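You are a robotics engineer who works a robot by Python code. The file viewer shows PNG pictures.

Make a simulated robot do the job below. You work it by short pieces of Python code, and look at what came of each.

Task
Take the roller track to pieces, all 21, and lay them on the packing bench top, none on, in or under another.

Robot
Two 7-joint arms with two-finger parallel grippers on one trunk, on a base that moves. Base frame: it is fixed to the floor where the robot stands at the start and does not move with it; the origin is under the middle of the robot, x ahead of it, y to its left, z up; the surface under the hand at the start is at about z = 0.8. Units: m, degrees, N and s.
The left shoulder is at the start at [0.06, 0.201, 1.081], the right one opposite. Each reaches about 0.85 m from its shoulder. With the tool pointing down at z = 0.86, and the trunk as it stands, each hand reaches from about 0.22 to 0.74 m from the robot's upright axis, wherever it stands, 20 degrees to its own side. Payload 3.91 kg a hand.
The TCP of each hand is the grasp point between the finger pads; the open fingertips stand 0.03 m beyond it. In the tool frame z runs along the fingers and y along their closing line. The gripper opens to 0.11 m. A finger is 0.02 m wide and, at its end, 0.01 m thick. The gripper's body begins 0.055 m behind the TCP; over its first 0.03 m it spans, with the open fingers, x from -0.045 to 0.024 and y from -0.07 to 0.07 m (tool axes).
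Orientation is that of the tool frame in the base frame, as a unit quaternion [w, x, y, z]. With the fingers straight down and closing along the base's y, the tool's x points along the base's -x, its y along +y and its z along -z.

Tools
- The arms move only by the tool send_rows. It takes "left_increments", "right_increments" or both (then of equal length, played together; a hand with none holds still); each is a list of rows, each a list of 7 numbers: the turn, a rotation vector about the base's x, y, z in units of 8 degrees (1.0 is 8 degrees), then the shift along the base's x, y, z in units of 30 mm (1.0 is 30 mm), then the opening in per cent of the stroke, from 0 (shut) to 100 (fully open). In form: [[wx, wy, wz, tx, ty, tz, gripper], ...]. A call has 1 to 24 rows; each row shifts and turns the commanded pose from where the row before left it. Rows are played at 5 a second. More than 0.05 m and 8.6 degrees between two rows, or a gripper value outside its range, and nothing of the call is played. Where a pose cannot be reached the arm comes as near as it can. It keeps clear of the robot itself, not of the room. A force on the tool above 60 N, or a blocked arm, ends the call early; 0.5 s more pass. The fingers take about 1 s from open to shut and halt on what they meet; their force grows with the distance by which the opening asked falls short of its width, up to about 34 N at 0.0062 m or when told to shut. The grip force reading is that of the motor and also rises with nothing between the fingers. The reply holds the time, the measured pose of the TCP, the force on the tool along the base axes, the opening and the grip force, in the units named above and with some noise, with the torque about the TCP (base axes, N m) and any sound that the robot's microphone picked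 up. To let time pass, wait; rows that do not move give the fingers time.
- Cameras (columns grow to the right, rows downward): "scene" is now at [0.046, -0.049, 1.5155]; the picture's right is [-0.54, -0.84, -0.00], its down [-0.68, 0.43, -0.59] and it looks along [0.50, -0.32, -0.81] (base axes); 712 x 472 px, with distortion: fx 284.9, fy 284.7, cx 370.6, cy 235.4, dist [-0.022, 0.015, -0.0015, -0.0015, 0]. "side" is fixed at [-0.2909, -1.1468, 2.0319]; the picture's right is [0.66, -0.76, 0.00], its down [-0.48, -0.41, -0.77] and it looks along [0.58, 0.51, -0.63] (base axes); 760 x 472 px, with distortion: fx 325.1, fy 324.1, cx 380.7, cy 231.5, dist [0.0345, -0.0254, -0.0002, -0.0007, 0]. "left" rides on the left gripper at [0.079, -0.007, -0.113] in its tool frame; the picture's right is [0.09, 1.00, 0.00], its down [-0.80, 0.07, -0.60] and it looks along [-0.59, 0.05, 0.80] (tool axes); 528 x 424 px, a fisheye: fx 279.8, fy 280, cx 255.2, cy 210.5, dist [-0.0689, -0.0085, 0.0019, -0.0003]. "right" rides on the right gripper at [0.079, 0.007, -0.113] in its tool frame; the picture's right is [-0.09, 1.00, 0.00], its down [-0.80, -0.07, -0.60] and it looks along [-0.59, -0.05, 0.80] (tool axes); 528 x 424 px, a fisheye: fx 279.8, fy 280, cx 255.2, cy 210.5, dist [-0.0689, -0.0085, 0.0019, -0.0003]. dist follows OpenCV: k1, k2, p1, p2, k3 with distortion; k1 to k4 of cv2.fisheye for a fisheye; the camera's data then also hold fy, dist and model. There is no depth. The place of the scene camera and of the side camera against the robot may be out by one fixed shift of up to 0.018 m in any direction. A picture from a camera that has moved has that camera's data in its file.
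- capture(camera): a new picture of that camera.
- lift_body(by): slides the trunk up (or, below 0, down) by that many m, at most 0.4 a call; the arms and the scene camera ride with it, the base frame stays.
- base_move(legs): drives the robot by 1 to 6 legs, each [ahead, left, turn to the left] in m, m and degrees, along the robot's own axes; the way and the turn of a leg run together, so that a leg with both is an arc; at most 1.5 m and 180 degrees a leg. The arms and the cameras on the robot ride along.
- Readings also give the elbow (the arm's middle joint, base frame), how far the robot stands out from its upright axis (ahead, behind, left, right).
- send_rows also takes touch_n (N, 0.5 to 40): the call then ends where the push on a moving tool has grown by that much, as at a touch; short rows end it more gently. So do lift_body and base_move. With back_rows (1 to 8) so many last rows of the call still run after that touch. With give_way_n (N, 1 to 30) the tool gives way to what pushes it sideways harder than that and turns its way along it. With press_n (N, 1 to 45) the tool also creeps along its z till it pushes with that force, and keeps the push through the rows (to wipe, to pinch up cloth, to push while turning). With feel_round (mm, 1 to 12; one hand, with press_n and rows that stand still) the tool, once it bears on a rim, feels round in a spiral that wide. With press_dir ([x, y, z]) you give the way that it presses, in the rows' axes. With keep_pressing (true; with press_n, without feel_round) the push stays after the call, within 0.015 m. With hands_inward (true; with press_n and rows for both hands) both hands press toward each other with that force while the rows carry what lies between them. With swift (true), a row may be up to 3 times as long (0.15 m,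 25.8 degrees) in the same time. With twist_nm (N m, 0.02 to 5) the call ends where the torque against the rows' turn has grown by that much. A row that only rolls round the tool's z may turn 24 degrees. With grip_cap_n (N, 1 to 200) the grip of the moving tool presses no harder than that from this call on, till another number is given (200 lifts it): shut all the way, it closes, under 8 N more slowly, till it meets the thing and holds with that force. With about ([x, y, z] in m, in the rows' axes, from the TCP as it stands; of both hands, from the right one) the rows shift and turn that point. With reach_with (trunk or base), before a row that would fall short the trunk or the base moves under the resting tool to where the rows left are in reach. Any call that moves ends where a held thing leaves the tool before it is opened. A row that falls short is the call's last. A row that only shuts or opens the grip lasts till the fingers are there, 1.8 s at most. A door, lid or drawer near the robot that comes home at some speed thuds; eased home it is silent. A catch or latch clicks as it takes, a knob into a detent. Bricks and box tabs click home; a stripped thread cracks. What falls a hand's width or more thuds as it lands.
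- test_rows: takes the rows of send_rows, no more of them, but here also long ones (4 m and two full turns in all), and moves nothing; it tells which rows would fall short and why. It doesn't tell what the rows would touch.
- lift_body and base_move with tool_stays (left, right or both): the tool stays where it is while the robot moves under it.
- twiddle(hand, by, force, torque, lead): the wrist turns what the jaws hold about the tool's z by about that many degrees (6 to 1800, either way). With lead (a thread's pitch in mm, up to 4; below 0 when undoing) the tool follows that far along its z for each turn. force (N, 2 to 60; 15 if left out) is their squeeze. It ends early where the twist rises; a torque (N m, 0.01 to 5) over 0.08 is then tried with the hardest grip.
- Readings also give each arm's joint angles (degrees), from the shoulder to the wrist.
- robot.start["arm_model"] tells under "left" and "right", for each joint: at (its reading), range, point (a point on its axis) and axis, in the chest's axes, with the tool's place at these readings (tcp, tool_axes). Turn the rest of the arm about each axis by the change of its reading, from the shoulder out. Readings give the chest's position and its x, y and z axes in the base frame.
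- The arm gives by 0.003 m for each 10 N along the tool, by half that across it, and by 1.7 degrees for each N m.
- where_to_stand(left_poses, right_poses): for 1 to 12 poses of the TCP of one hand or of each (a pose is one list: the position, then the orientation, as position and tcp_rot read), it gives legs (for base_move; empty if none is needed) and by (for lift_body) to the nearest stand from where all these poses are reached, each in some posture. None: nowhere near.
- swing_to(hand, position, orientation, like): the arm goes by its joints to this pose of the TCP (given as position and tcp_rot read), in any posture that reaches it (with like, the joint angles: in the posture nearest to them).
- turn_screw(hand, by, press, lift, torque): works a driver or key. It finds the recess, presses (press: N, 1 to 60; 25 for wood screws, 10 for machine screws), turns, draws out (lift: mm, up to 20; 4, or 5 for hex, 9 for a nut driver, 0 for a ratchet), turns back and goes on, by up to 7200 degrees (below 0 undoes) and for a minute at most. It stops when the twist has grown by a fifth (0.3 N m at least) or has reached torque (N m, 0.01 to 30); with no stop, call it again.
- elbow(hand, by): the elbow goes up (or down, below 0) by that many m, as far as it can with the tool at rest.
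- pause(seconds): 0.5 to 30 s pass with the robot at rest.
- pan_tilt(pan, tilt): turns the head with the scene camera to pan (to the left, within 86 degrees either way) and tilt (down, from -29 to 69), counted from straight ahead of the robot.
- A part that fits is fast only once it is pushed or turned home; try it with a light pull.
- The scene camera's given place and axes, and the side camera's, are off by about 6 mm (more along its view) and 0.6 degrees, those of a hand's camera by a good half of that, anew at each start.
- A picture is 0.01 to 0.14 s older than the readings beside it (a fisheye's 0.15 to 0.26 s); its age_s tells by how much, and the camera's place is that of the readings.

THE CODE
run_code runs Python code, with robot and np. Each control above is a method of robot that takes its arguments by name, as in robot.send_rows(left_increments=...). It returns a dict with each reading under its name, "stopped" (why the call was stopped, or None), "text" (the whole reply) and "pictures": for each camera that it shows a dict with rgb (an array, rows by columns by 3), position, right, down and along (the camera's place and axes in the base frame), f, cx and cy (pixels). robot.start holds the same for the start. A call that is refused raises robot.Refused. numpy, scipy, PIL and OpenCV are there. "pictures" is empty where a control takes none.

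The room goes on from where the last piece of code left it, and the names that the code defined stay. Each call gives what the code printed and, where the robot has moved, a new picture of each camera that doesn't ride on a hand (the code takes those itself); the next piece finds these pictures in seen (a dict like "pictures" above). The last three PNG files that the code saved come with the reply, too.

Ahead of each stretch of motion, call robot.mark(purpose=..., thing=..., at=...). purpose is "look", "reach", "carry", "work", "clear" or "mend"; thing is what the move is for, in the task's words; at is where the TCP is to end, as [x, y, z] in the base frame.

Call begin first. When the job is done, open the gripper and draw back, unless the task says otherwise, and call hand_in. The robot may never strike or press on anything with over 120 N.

Request:
begin()

```text
The code runs in /workdir/runs/start0.
clock: 0.0
left_position: [0.4429, -0.0505, 1.149]
left_tcp_rot: [0.0, 0.0, 1.0, 0.001]
left_force: [0.2, -0.3, 0.2]
left_torque: [0.0, -0.01, -0.02]
left_width: 0.1101
left_finger_force: 0.1
left_joint angles: [-43.0, 37.8, -3.7, 70.1, -13.0, 85.4, 42.4]
left_elbow: [0.2101, 0.1599, 1.3815]
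right_position: [0.3313, -0.4274, 1.1107]
right_tcp_rot: [-0.001, 0.0, 1.0, 0.001]
right_force: [-0.3, 0.7, 0.4]
right_torque: [0.03, 0.04, 0.01]
right_width: 0.1098
right_finger_force: 0.1
right_joint angles: [23.5, -1.7, -2.3, 98.9, -18.7, 74.6, -22.1]
right_elbow: [0.0499, -0.313, 1.4034]
trunk travel left (down, up): [-0.525, 0.065]
robot x, y, heading: [0.0012, -0.0012, -0.0]
stands out: [0.496, 0.287, 0.298, 0.498]
chest position: [0.0014, -0.0009, 1.0811]
chest axes: [[1.0, 0.0, -0.0014], [0.0, 1.0, 0.0011], [0.0014, -0.0011, 1.0]]
head pan, tilt: [-32.6, 53.5]
at 0 s; pictures: scene, side
```

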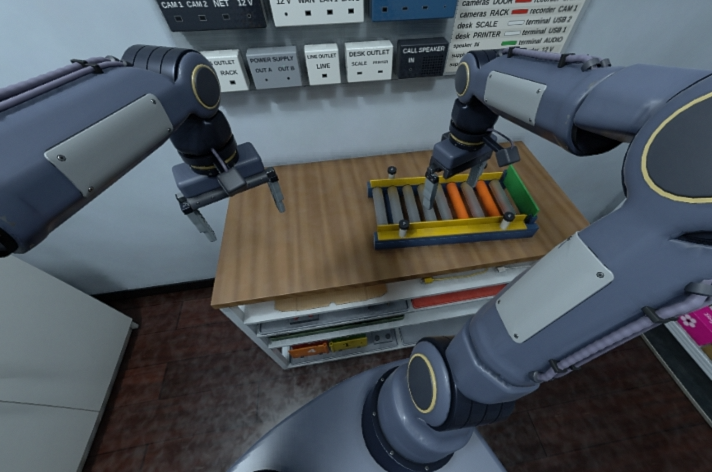

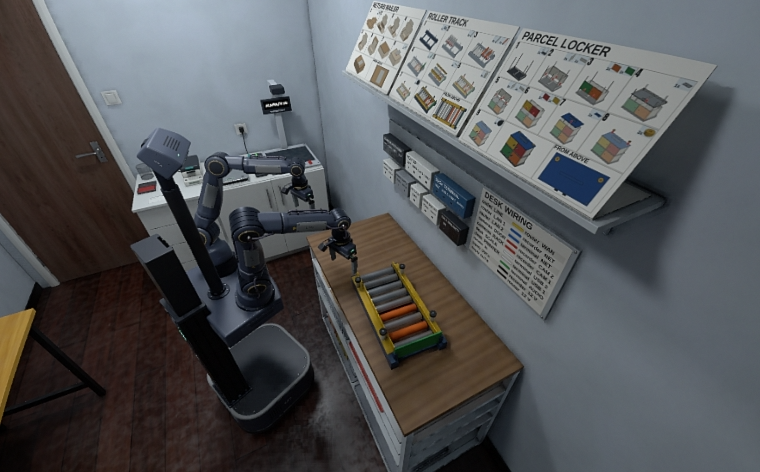

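```python
from PIL import Image
import cv2, os, json
print(robot.start.keys())
print({k:(v if k!='rgb' else v.shape) for k,v in robot.start['pictures']['scene'].items()})
print({k:(v if k!='rgb' else v.shape) for k,v in robot.start['pictures']['side'].items()})
print(robot.start['arm_model'])
def crop(p,box,s,name):
    im=Image.fromarray(p['rgb'] if isinstance(p,dict) else p).crop(box)
    im=im.resize((int(im.width*s),int(im.height*s)),Image.BICUBIC); im.save(name); return im
P=robot.start['pictures']
crop(P['side'],(380,0,530,145),7,'a.png')
crop(P['side'],(330,240,470,390),7,'b.png')
crop(P['scene'],(350,140,560,270),6,'c.png')
```

```text
dict_keys(['stopped', 'text', 'clock', 'left_position', 'left_tcp_rot', 'left_force', 'left_torque', 'left_width', 'left_finger_force', 'left_joint angles', 'left_elbow', 'right_position', 'right_tcp_rot', 'right_force', 'right_torque', 'right_width', 'right_finger_force', 'right_joint angles', 'right_elbow', 'trunk travel left (down, up)', 'robot x, y, heading', 'stands out', 'chest position', 'chest axes', 'head pan, tilt', 'pictures', 'arm_model'])
{'position': array([ 0.046 , -0.049 ,  1.5155]), 'right': array([-5.394e-01, -8.420e-01, -1.000e-04]), 'down': array([-0.6778,  0.4343, -0.5932]), 'along': array([ 0.4996, -0.3199, -0.8051]), 'f': 284.9, 'cx': 370.6, 'cy': 235.4, 'fy': 284.7, 'dist': array([-0.022 ,  0.015 , -0.0015, -0.0015,  0.    ]), 'model': 'radial', 'age_s': 0.09, 'rgb': (472, 712, 3)}
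{'position': array([-0.2909, -1.1468,  2.0319]), 'right': array([ 0.6553, -0.7554,  0.    ]), 'down': array([-0.4782, -0.4148, -0.7741]), 'along': array([ 0.5847,  0.5073, -0.6331]), 'f': 325.1, 'cx': 380.7, 'cy': 231.5, 'fy': 324.1, 'dist': array([ 0.0345, -0.0254, -0.0002, -0.0007,  0.    ]), 'model': 'radial', 'age_s': 0.1, 'rgb': (472, 760, 3)}
{'left': {'at': [-43.03, 37.83, -3.74, 70.07, -13.03, 85.36, 42.38], 'range': [[-129.0, 129.0], [-84.0, 118.0], [-147.0, 147.0], [2.0, 152.0], [-164.0, 164.0], [-115.0, 115.0], [-172.0, 172.0]], 'point': [[0.0587, 0.1472, -0.151], [0.0585, 0.2026, 0.0001], [0.1038, 0.1903, 0.09], [0.2096, 0.1616, 0.2996], [0.2831, 0.0945, 0.2918], [0.4394, -0.0481, 0.2751], [0.4395, -0.0481, 0.2051]], 'axis': [[-0.0013, 0.3439, 0.939], [0.6827, 0.6864, -0.2504], [-0.4471, 0.1213, -0.8862], [0.6435, 0.7318, -0.2245], [-0.7365, 0.6718, 0.0788], [0.674, 0.7388, 0.0003], [-0.0018, 0.0012, 1.0]], 'slides': [False, False, False, False, False, False, False], 'tcp': [0.4398, -0.0483, 0.0701], 'tool_axes': [[-1.0, 0.0, -0.0018], [0.0, 1.0, -0.0012], [0.0018, -0.0012, -1.0]]}, 'right': {'at': [23.52, -1.73, -2.27, 98.88, -18.72, 74.62, -22.1], 'range': [[-129.0, 129.0], [-84.0, 118.0], [-147.0, 147.0], [2.0, 152.0], [-164.0, 164.0], [-115.0, 115.0], [-172.0, 172.0]], 'point': [[0.0587, -0.1452, -0.1507], [0.0585, -0.2003, 0.0005], [0.0555, -0.2338, 0.0962], [0.0487, -0.3119, 0.3194], [0.1379, -0.3482, 0.2931], [0.3275, -0.4252, 0.2372], [0.3277, -0.4253, 0.1672]], 'axis': [[0.0013, 0.3419, -0.9398], [0.3986, 0.8617, 0.3141], [-0.029, -0.3304, 0.9434], [0.4347, 0.8457, 0.3096], [0.8938, -0.363, -0.2633], [0.3763, 0.9265, 0.0], [0.0019, -0.0008, -1.0]], 'slides': [False, False, False, False, False, False, False], 'tcp': [0.3279, -0.4254, 0.0322], 'tool_axes':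 [[-1.0, 0.0, -0.0019], [0.0, 1.0, -0.0008], [0.0019, -0.0008, -1.0]]}}
at 0 s; pictures: a.png, b.png, c.png
```

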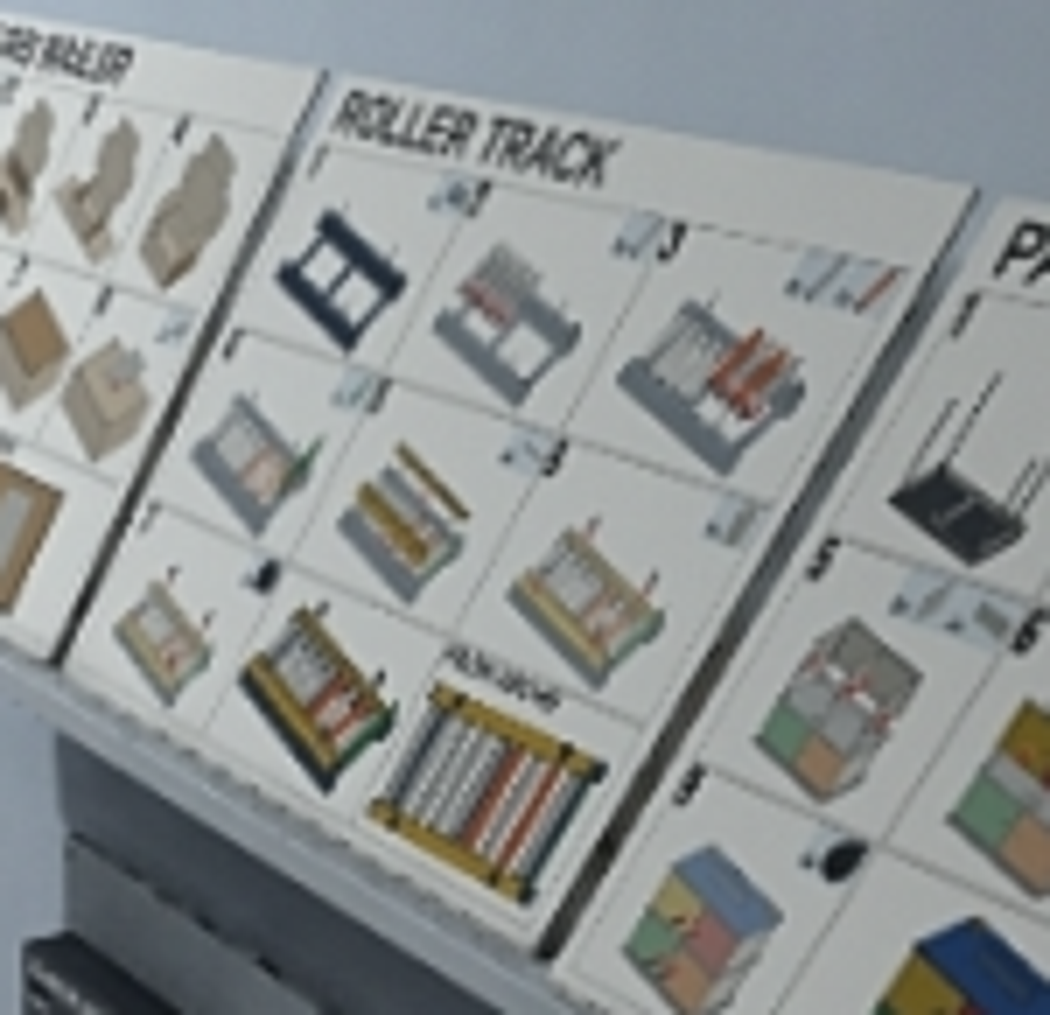

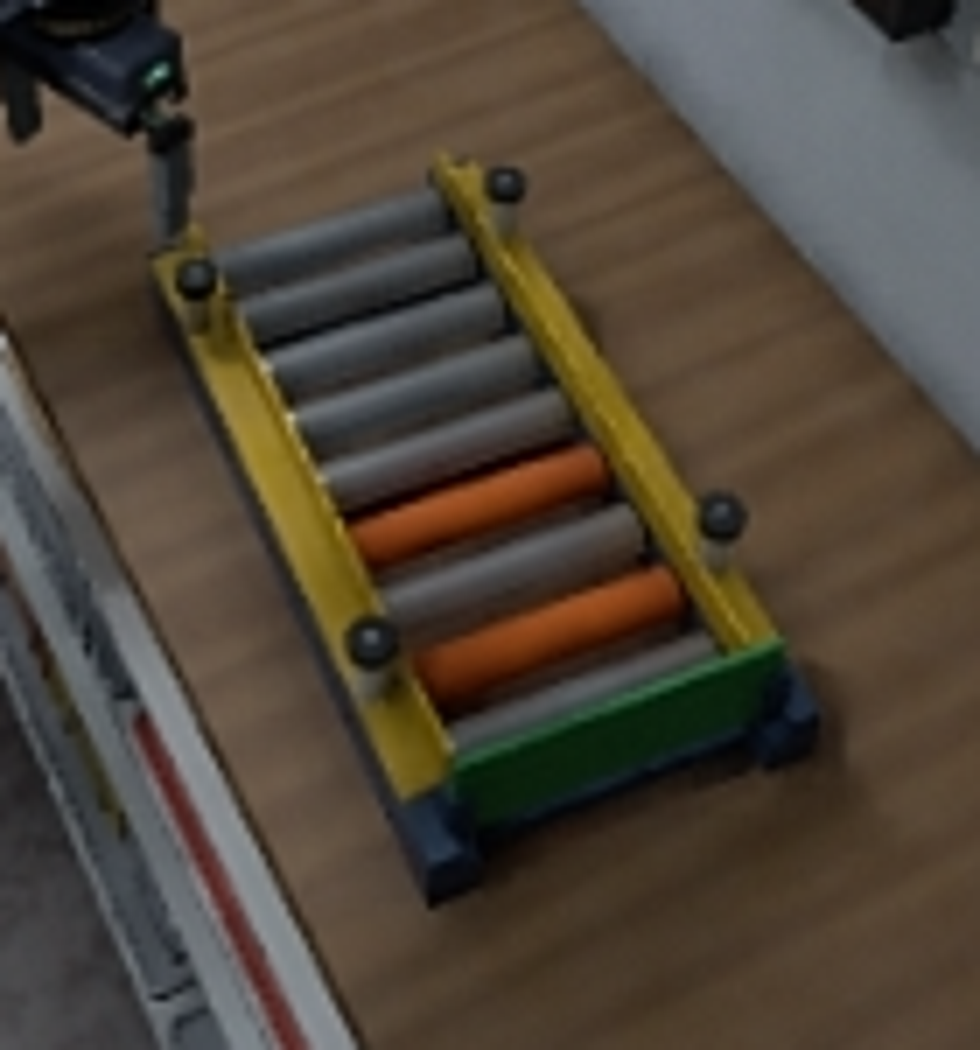

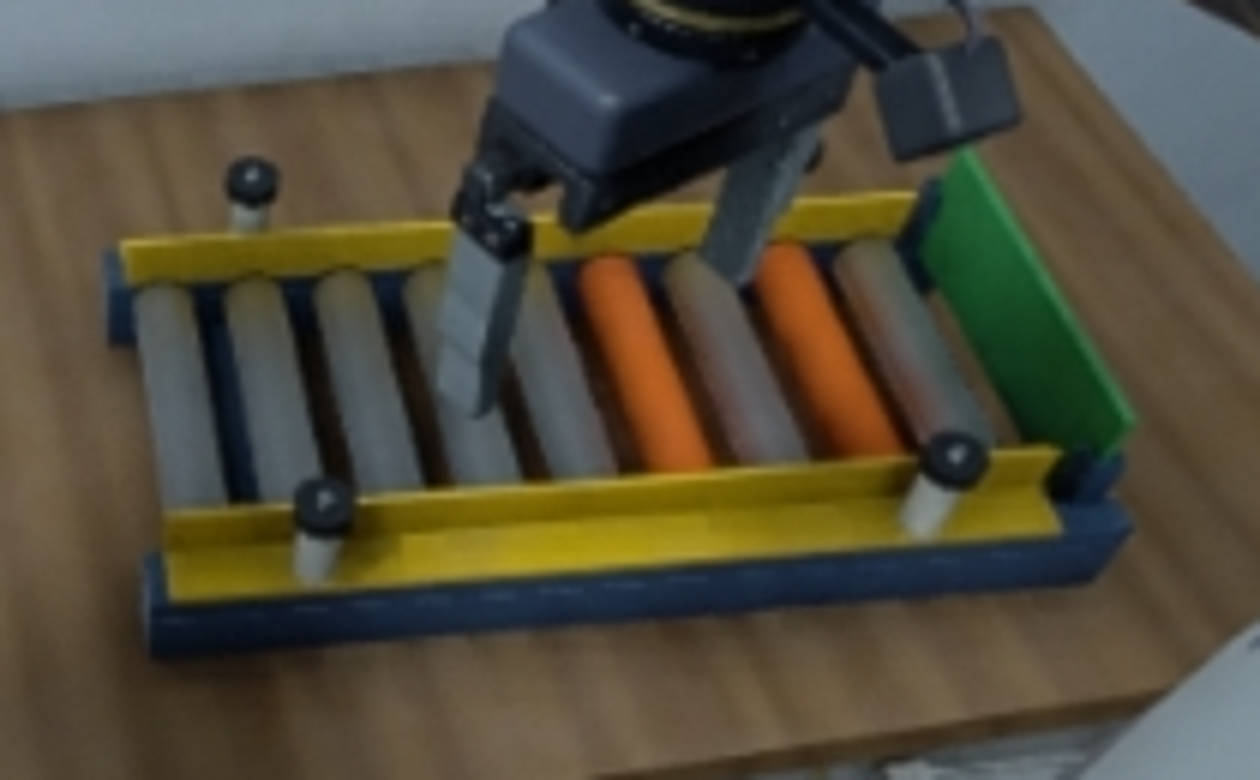

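```python
r=robot.capture(camera='right'); print(r['text']); R0=r['pictures']['right']
l=robot.capture(camera='left'); L0=l['pictures']['left']
print({k:(v if k!='rgb' else v.shape) for k,v in R0.items()})
crop(R0,(0,0,528,424),2.4,'a.png')
crop(L0,(0,0,528,424),2.4,'b.png')
crop(P['scene'],(0,0,712,472),2,'c.png')
```

```text
taken
{'position': array([ 0.2514, -0.4213,  1.2251]), 'right': array([0.0881, 0.9961, 0.0022]), 'down': array([ 0.8013, -0.0722,  0.5938]), 'along': array([ 0.5917, -0.0505, -0.8045]), 'f': 279.8, 'cx': 255.2, 'cy': 210.5, 'fy': 280.0, 'dist': array([-0.0689, -0.0085,  0.0019, -0.0003]), 'model': 'fisheye', 'age_s': 0.242, 'rgb': (424, 528, 3)}
at 0 s; pictures: a.png, b.png, c.png
```

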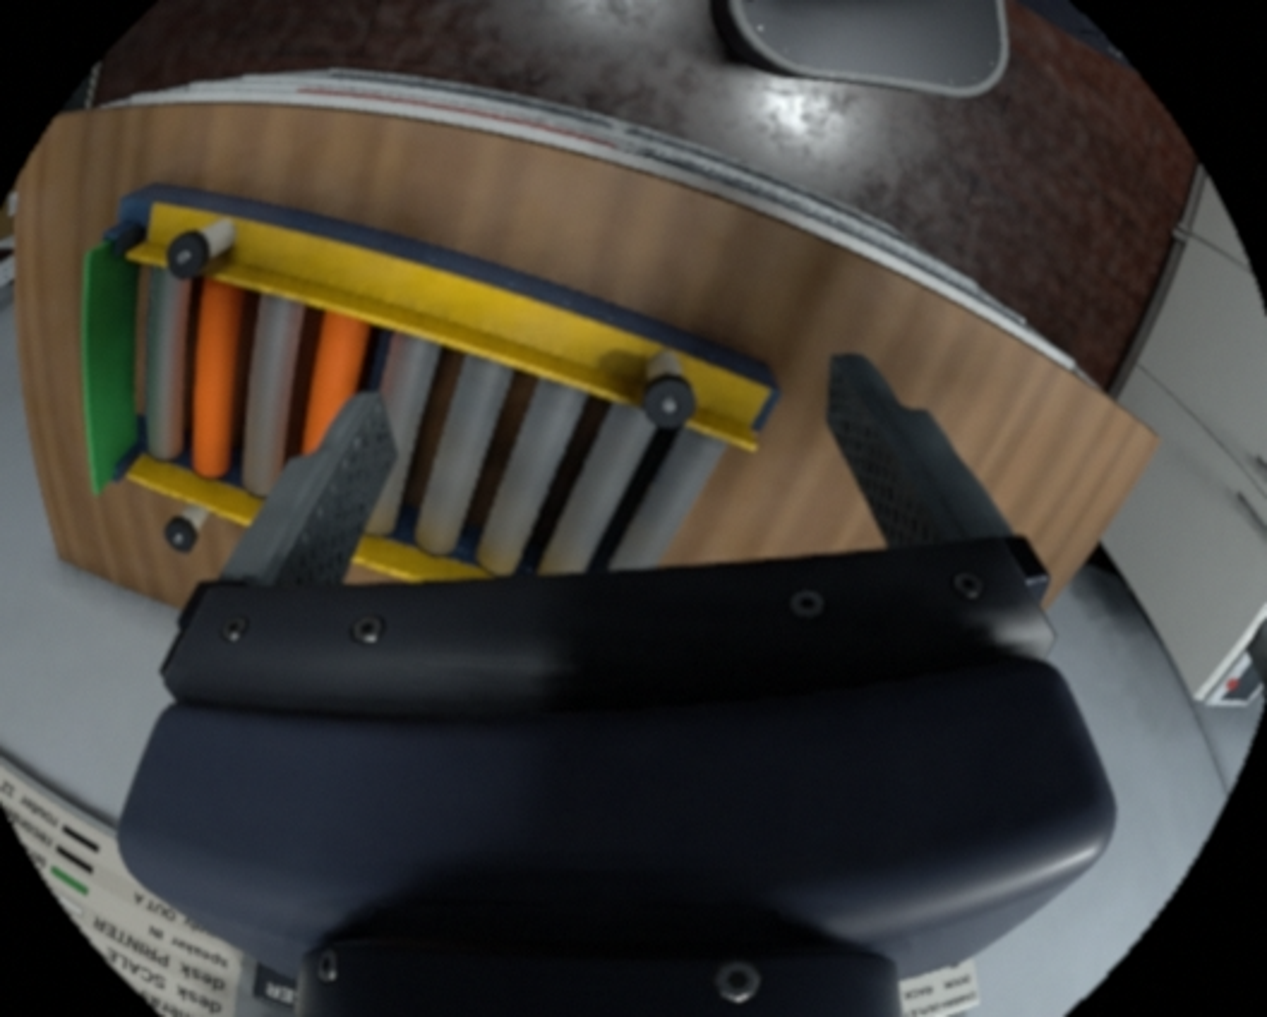

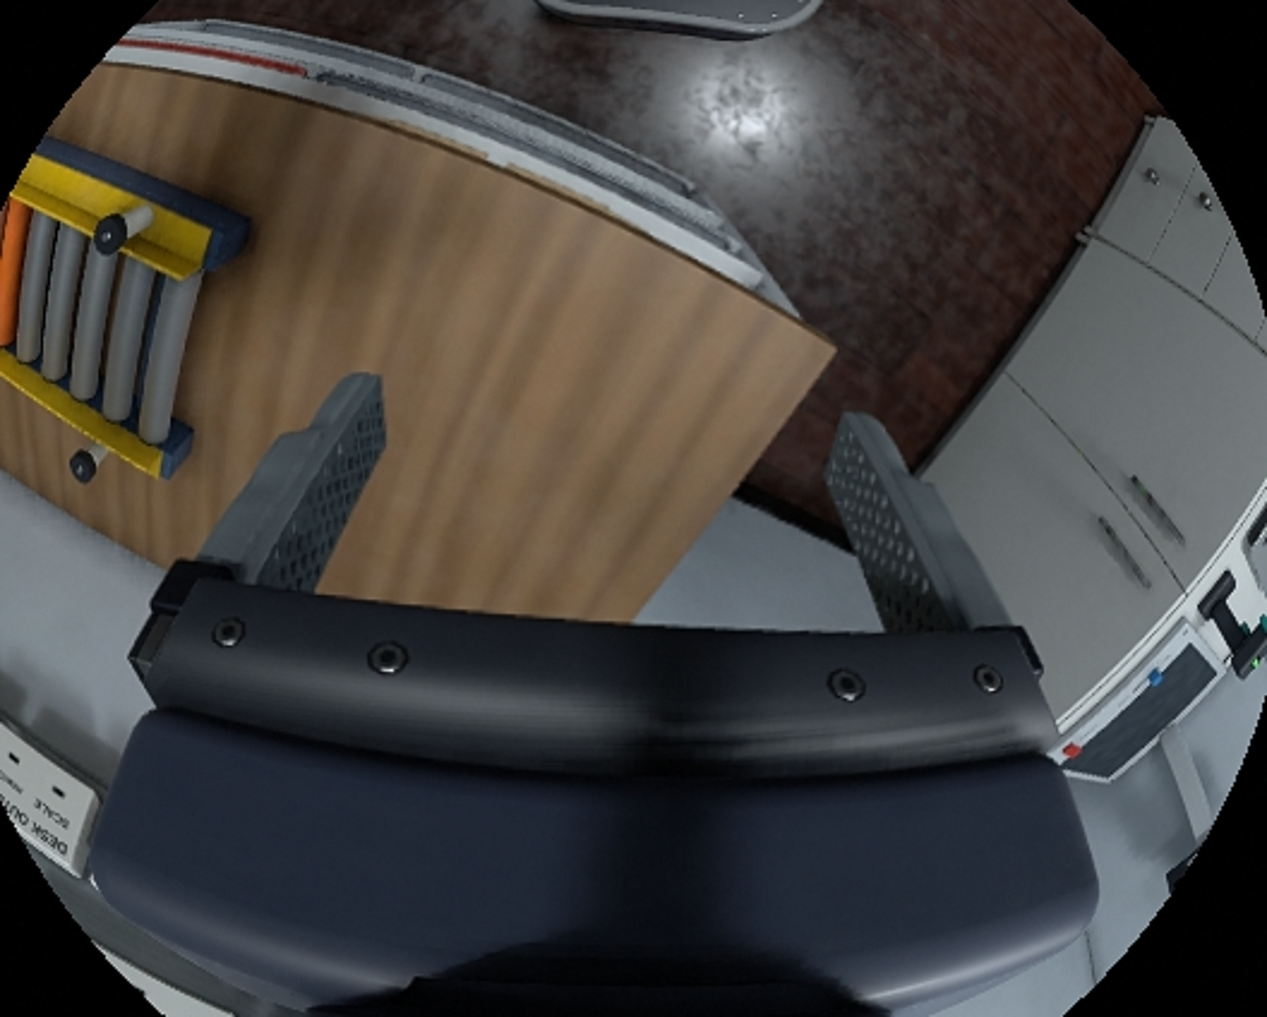

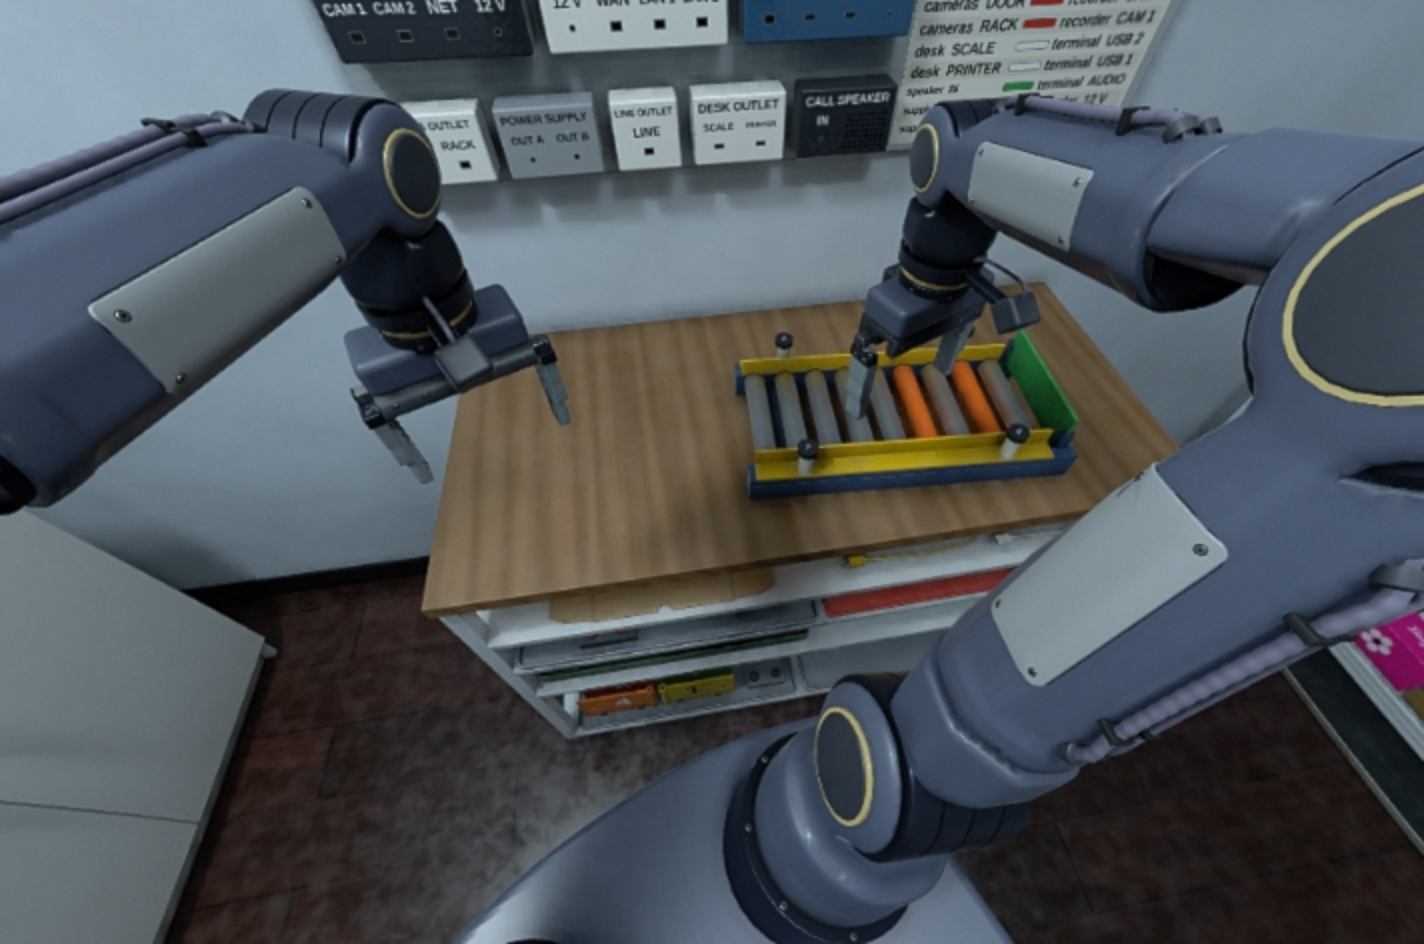

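```python
from scipy.spatial.transform import Rotation as Rot
from scipy.optimize import least_squares
def Kof(p): return np.array([[p['f'],0,p['cx']],[0,p.get('fy',p['f']),p['cy']],[0,0,1.]])
def Rof(p): return np.array([p['right'],p['down'],p['along']],float)
def ray(p,uv):
    uv=np.array(uv,float).reshape(-1,1,2)
    if p['model']=='fisheye': n=cv2.fisheye.undistortPoints(uv,Kof(p),np.array(p['dist'],float))
    else: n=cv2.undistortPoints(uv,Kof(p),np.array(p['dist'],float))
    n=n.reshape(-1,2); d=np.c_[n,np.ones(len(n))]@Rof(p)
    d/=np.linalg.norm(d,axis=1)[:,None]
    return d[0] if len(d)==1 else d
def proj(p,X):
    X=np.array(X,float); one=X.ndim==1
    c=(X.reshape(-1,3)-p['position'])@Rof(p).T
    if p['model']=='fisheye':
        r=np.hypot(c[:,0],c[:,1])+1e-12; th=np.arctan2(r,c[:,2]); k=p['dist']
        td=th*(1+k[0]*th**2+k[1]*th**4+k[2]*th**6+k[3]*th**8)
        u=np.c_[p['f']*td*c[:,0]/r+p['cx'],p['fy']*td*c[:,1]/r+p['cy']]
    else:
        x=c[:,0]/c[:,2]; y=c[:,1]/c[:,2]; k1,k2,p1,p2,k3=p['dist']; r2=x*x+y*y
        f=1+k1*r2+k2*r2*r2+k3*r2**3
        u=np.c_[p['f']*(x*f+2*p1*x*y+p2*(r2+2*x*x))+p['cx'],p['fy']*(y*f+p1*(r2+2*y*y)+2*p2*x*y)+p['cy']]
    return u[0] if one else u
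def onz(p,uv,z):
    d=ray(p,uv); return p['position']+d*(z-p['position'][2])/d[2]
def tri(obs):
    A=np.zeros((3,3)); b=np.zeros(3)
    for p,uv in obs:
        d=ray(p,uv); M=np.eye(3)-np.outer(d,d); A+=M; b+=M@p['position']
    X=np.linalg.solve(A,b)
    return X,[np.round(proj(p,X)-uv,1) for p,uv in obs]
def cap(cam,n=4):
    ps=[robot.capture(camera=cam)['pictures'][cam] for i in range(n)]
    p=dict(ps[-1]); p['rgb']=np.clip(np.mean([q['rgb'].astype(float) for q in ps],0)+.5,0,255).astype(np.uint8)
    for k in ('position','right','down','along'): p[k]=np.mean([q[k] for q in ps],0)
    return p
def cu(box,s,x,y): return (box[0]+(x+.5)/s-.5, box[1]+(y+.5)/s-.5)
S0=P['scene']; D0=P['side']
sc=lambda x,y: cu((350,140),6,x,y); sd=lambda x,y: cu((330,240),7,x,y); h=lambda x,y: cu((0,0),2.4,x,y)
pts={'kNL':[(S0,sc(323,497)),(D0,sd(196,273)),(R0,h(670,405)),(L0,h(108,236))],
'kNR':[(S0,sc(957,455)),(D0,sd(371,636)),(R0,h(184,257))],
'kFL':[(S0,sc(252,175)),(D0,sd(507,180)),(L0,h(81,467))],
'kFR':[(D0,sd(722,511)),(R0,h(179,537))],
'bNL':[(S0,(211,305)),(R0,h(1158,436)),(L0,h(836,349)),(D0,(309,238))],
'bFR':[(S0,(522,141)),(R0,h(60,556)),(D0,(523,366))],
'bNR':[(D0,(405,434)),(R0,h(55,115))],
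'greenN':[(S0,sc(1135,420)),(D0,sd(452,768)),(R0,h(88,250))],
'greenF':[(S0,sc(965,148)),(D0,sd(782,641)),(R0,h(98,493))],
}
for k,o in pts.items():
    X,e=tri(o); print(k,X.round(4),e)
for uv in [(389,213),(309,238),(523,366),(405,434)]: print(onz(D0,uv,0.8).round(3))
```

```text
kNL [ 0.4204 -0.3971  0.9053] [array([ 0.1, -2.5]), array([1.5, 0.4]), array([ 6. , -1.5]), array([ 1. , -4.3])]
kNR [ 0.2806 -0.6619  0.9084] [array([-1. , -3.1]), array([0.2, 0.5]), array([ 2.1, -5.9])]
kFL [ 0.6186 -0.494   0.9067] [array([-0.6, -1.6]), array([-0.1,  0.2]), array([ 0.4, -2. ])]
kFR [ 0.4818 -0.7629  0.9116] [array([-0.,  0.]), array([-0. ,  0.1])]
bNL [0.5478 0.1503 0.768 ] [array([ 1.9, -1.6]), array([-1. ,  0.5]), array([ 3.9, -0.7]), array([-0.2,  0. ])]
bFR [ 0.5734 -1.1359  0.7994] [array([-1.3, -2.1]), array([-0.5, -1.7]), array([-0.7,  1.2])]
bNR [ 0.0939 -0.9258  0.7653] [array([ 0.2, -0.1]), array([ 0.1, -0.3])]
greenN [ 0.2482 -0.7478  0.9087] [array([-1.6, -2.3]), array([0.3, 0.4]), array([ 0.7, -5. ])]
greenF [ 0.4295 -0.8373  0.9074] [array([-1.3, -2.2]), array([-0.3,  0.6]), array([-0.4, -3.2])]
[ 1.024 -0.076  0.8  ]
[0.528 0.117 0.8  ]
[ 0.58  -1.136  0.8  ]
[ 0.083 -0.932  0.8  ]
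at 0 s; pictures: none, as the robot has not moved
```

```python
S0=cap('scene',6); D0=cap('side',6); R0=cap('right',6); L0=cap('left',6)
# where is the sheet?
n=np.array([0.919,-0.394,0]); d=ray(D0,(440,72))
for dep in (0.8,0.85,0.9):
    t=(dep-n@D0['position'])/(n@d); X=D0['position']+t*d; v=X-S0['position']
    print(X.round(2),np.degrees(np.arctan2(v[1],v[0])),np.degrees(np.arctan2(v[2],np.hypot(v[0],v[1]))))
robot.mark(purpose='look',thing='roller track sheet',at=[0.3313,-0.4274,1.1107])
r=robot.pan_tilt(pan=-25,tilt=-12)
print(r['text'])
S1=cap('scene',10)
crop(S1,(0,0,712,472),2,'a.png')
```

```text
[ 0.62 -0.59  1.78] -43.55590304780409 18.88135244357729
[ 0.69 -0.55  1.76] -37.671343156119704 17.023242701929384
[ 0.76 -0.5   1.74] -32.213149249974265 15.111663357505936
clock: 1.8
left_position: [0.443, -0.0503, 1.1485]
left_tcp_rot: [0.0, 0.0, 1.0, 0.001]
left_force: [-0.2, 0.1, -0.6]
left_torque: [0.0, 0.0, 0.0]
left_width: 0.1101
left_finger_force: 0.2
left_joint angles: [-43.0, 37.9, -3.8, 70.0, -13.0, 85.4, 42.4]
left_elbow: [0.2101, 0.1599, 1.3815]
right_position: [0.3315, -0.4271, 1.1106]
right_tcp_rot: [-0.001, 0.0, 1.0, 0.001]
right_force: [0.1, 0.4, 0.5]
right_torque: [0.01, -0.02, -0.04]
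right_width: 0.1098
right_finger_force: 0.1
right_joint angles: [23.5, -1.7, -2.3, 98.8, -18.7, 74.7, -22.1]
right_elbow: [0.0502, -0.3109, 1.4025]
trunk travel left (down, up): [-0.525, 0.065]
robot x, y, heading: [0.0012, -0.0012, -0.0]
stands out: [0.496, 0.287, 0.298, 0.498]
chest position: [0.0014, -0.0008, 1.0811]
chest axes: [[1.0, 0.0, -0.0014], [0.0, 1.0, 0.0011], [0.0014, -0.0011, 1.0]]
head pan, tilt: [-24.9, -12.0]
at 2 s; pictures: scene, side, a.png
```

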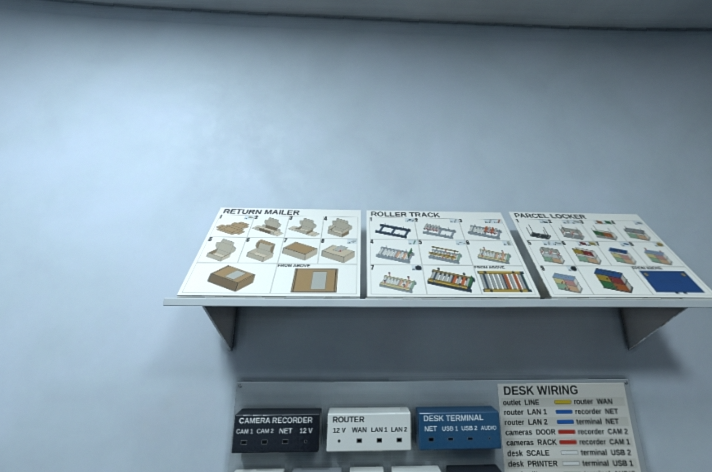

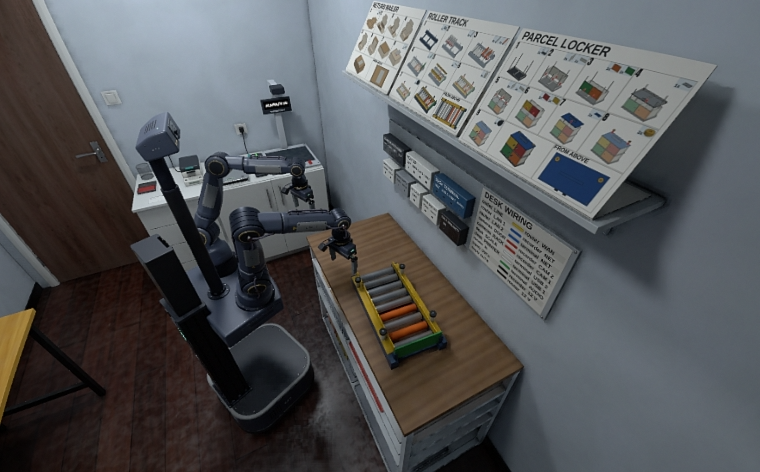

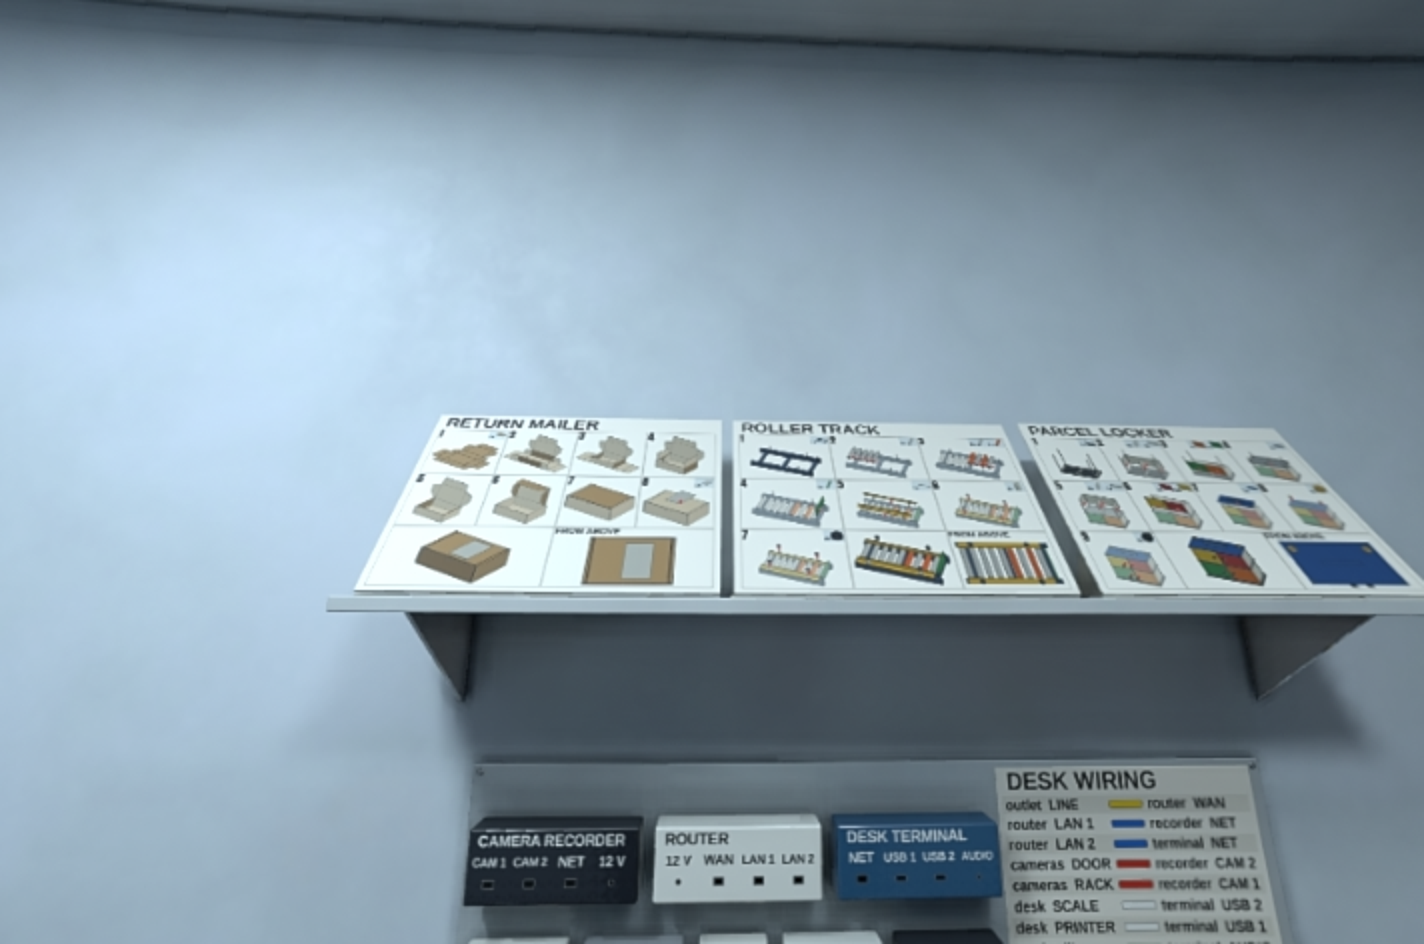

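```python
def sharp(p,box,s,name,amt=1.2,gain=1.0):
    a=(p['rgb'] if isinstance(p,dict) else p)[box[1]:box[3],box[0]:box[2]].astype(np.float32)
    a=cv2.resize(a,None,fx=s,fy=s,interpolation=cv2.INTER_LANCZOS4)
    a=a+amt*(a-cv2.GaussianBlur(a,(0,0),s*1.0))
    Image.fromarray(np.clip(a*gain,0,255).astype(np.uint8)).save(name)
sharp(S1,(362,205,545,300),8,'a.png')
sharp(D0,(385,5,520,140),9,'b.png',gain=1.4)
sharp(R0,(20,60,340,260),4,'c.png',gain=1.4,amt=1.5)
```

```text
at 2 s; pictures: a.png, b.png, c.png
```

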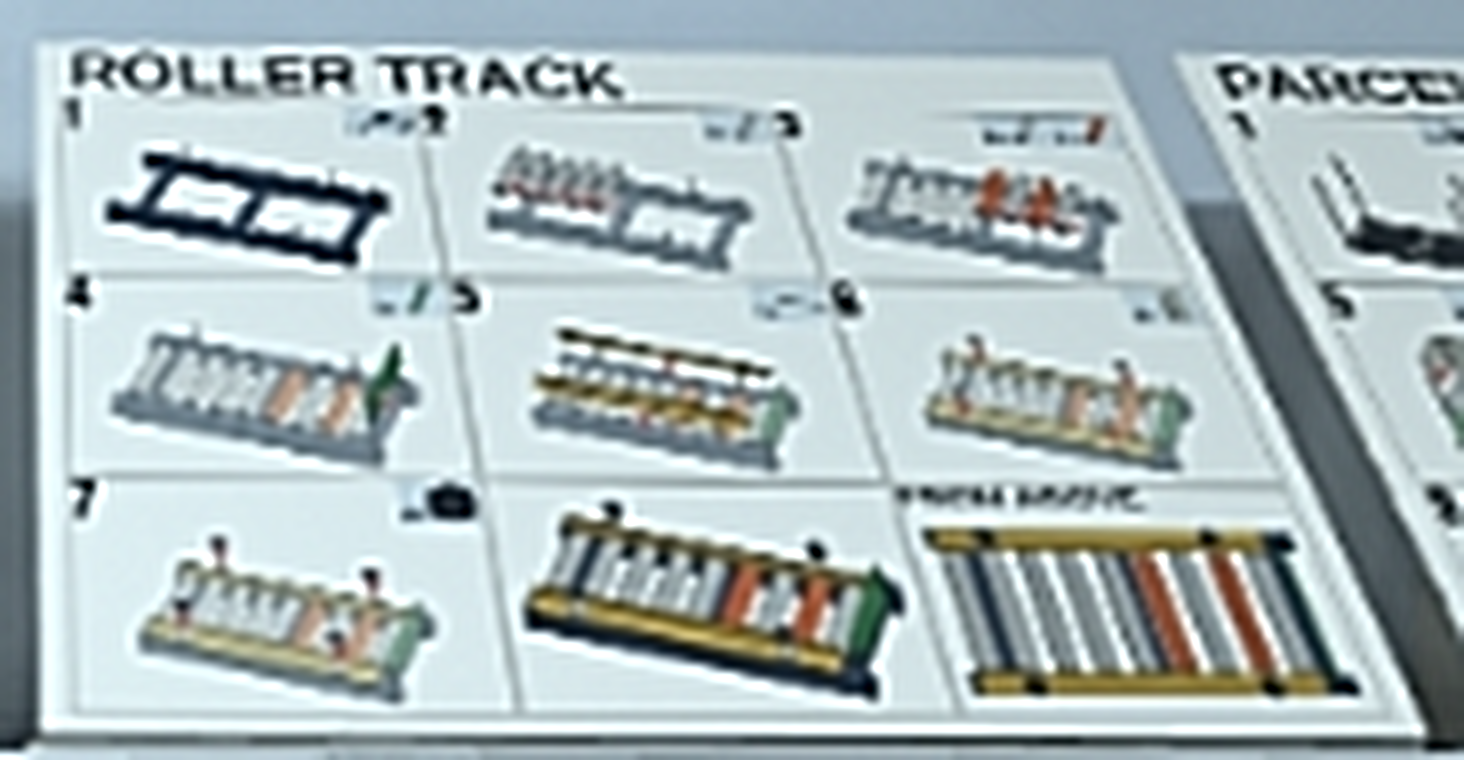

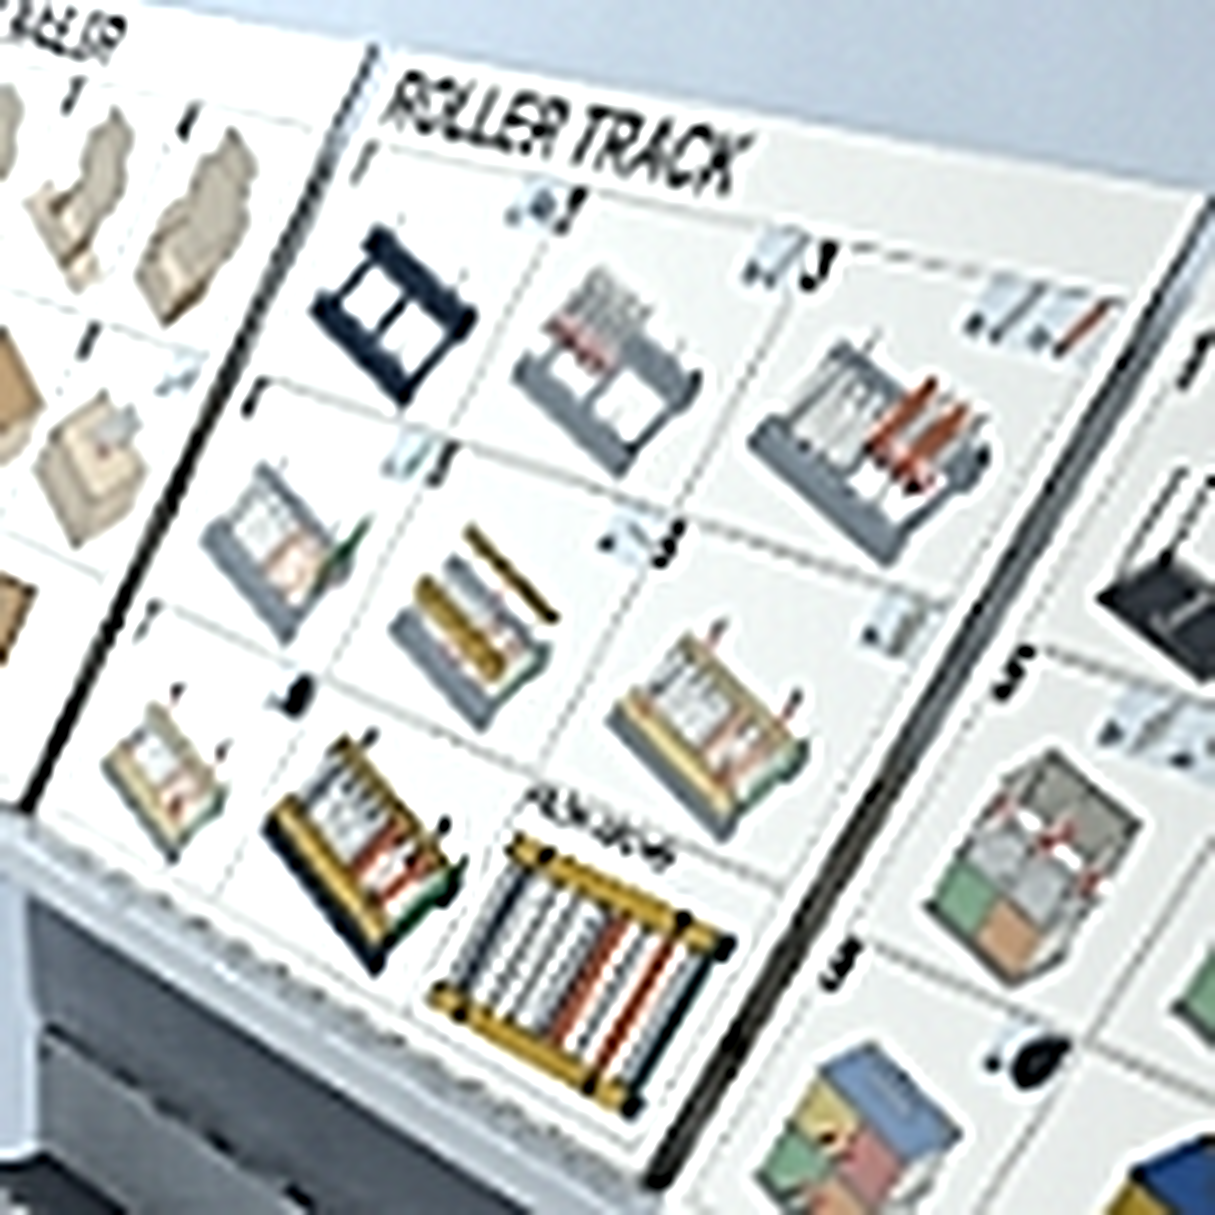

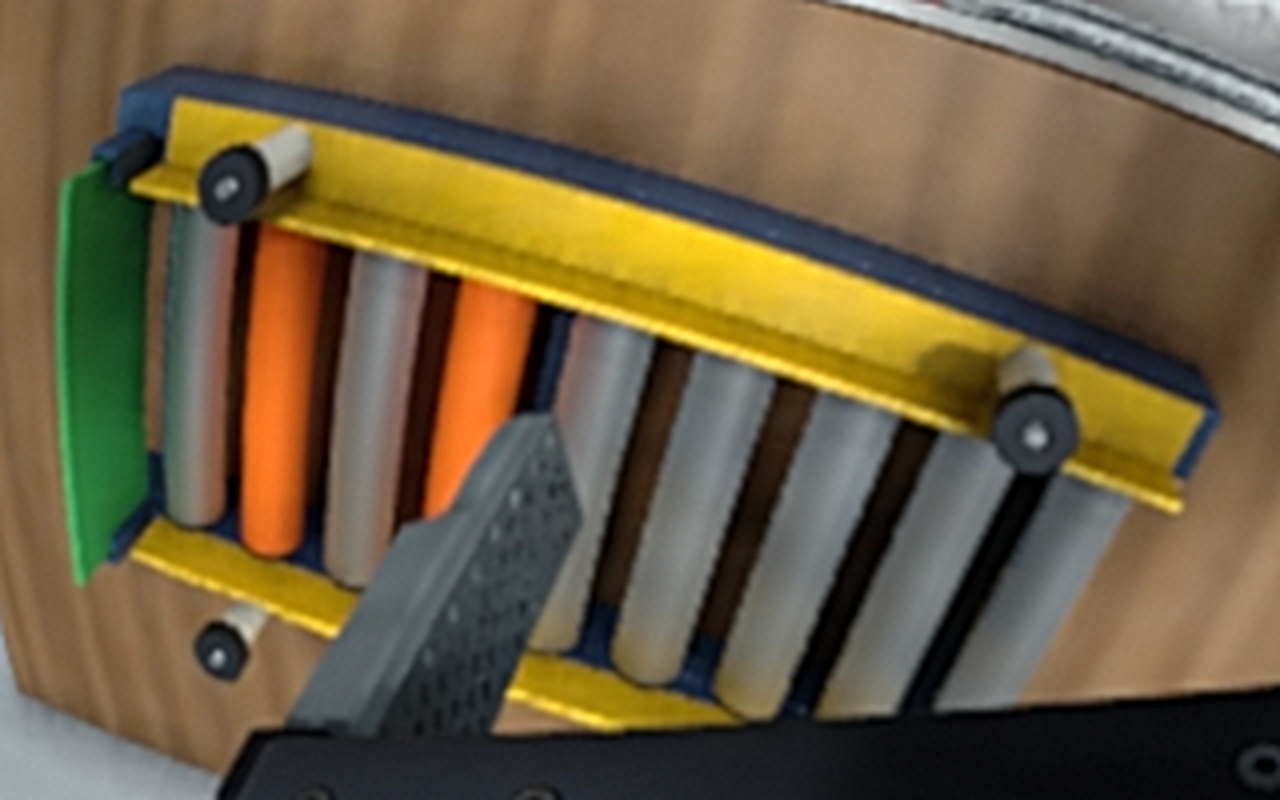

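```python
sharp(S0,(360,155,550,260),8,'a.png',amt=0.8,gain=1.3)
sharp(D0,(340,250,460,380),9,'b.png',gain=1.8,amt=0.8)
sharp(L0,(0,40,130,220),7,'c.png',gain=1.4,amt=0.6)
```

```text
at 2 s; pictures: a.png, b.png, c.png
```

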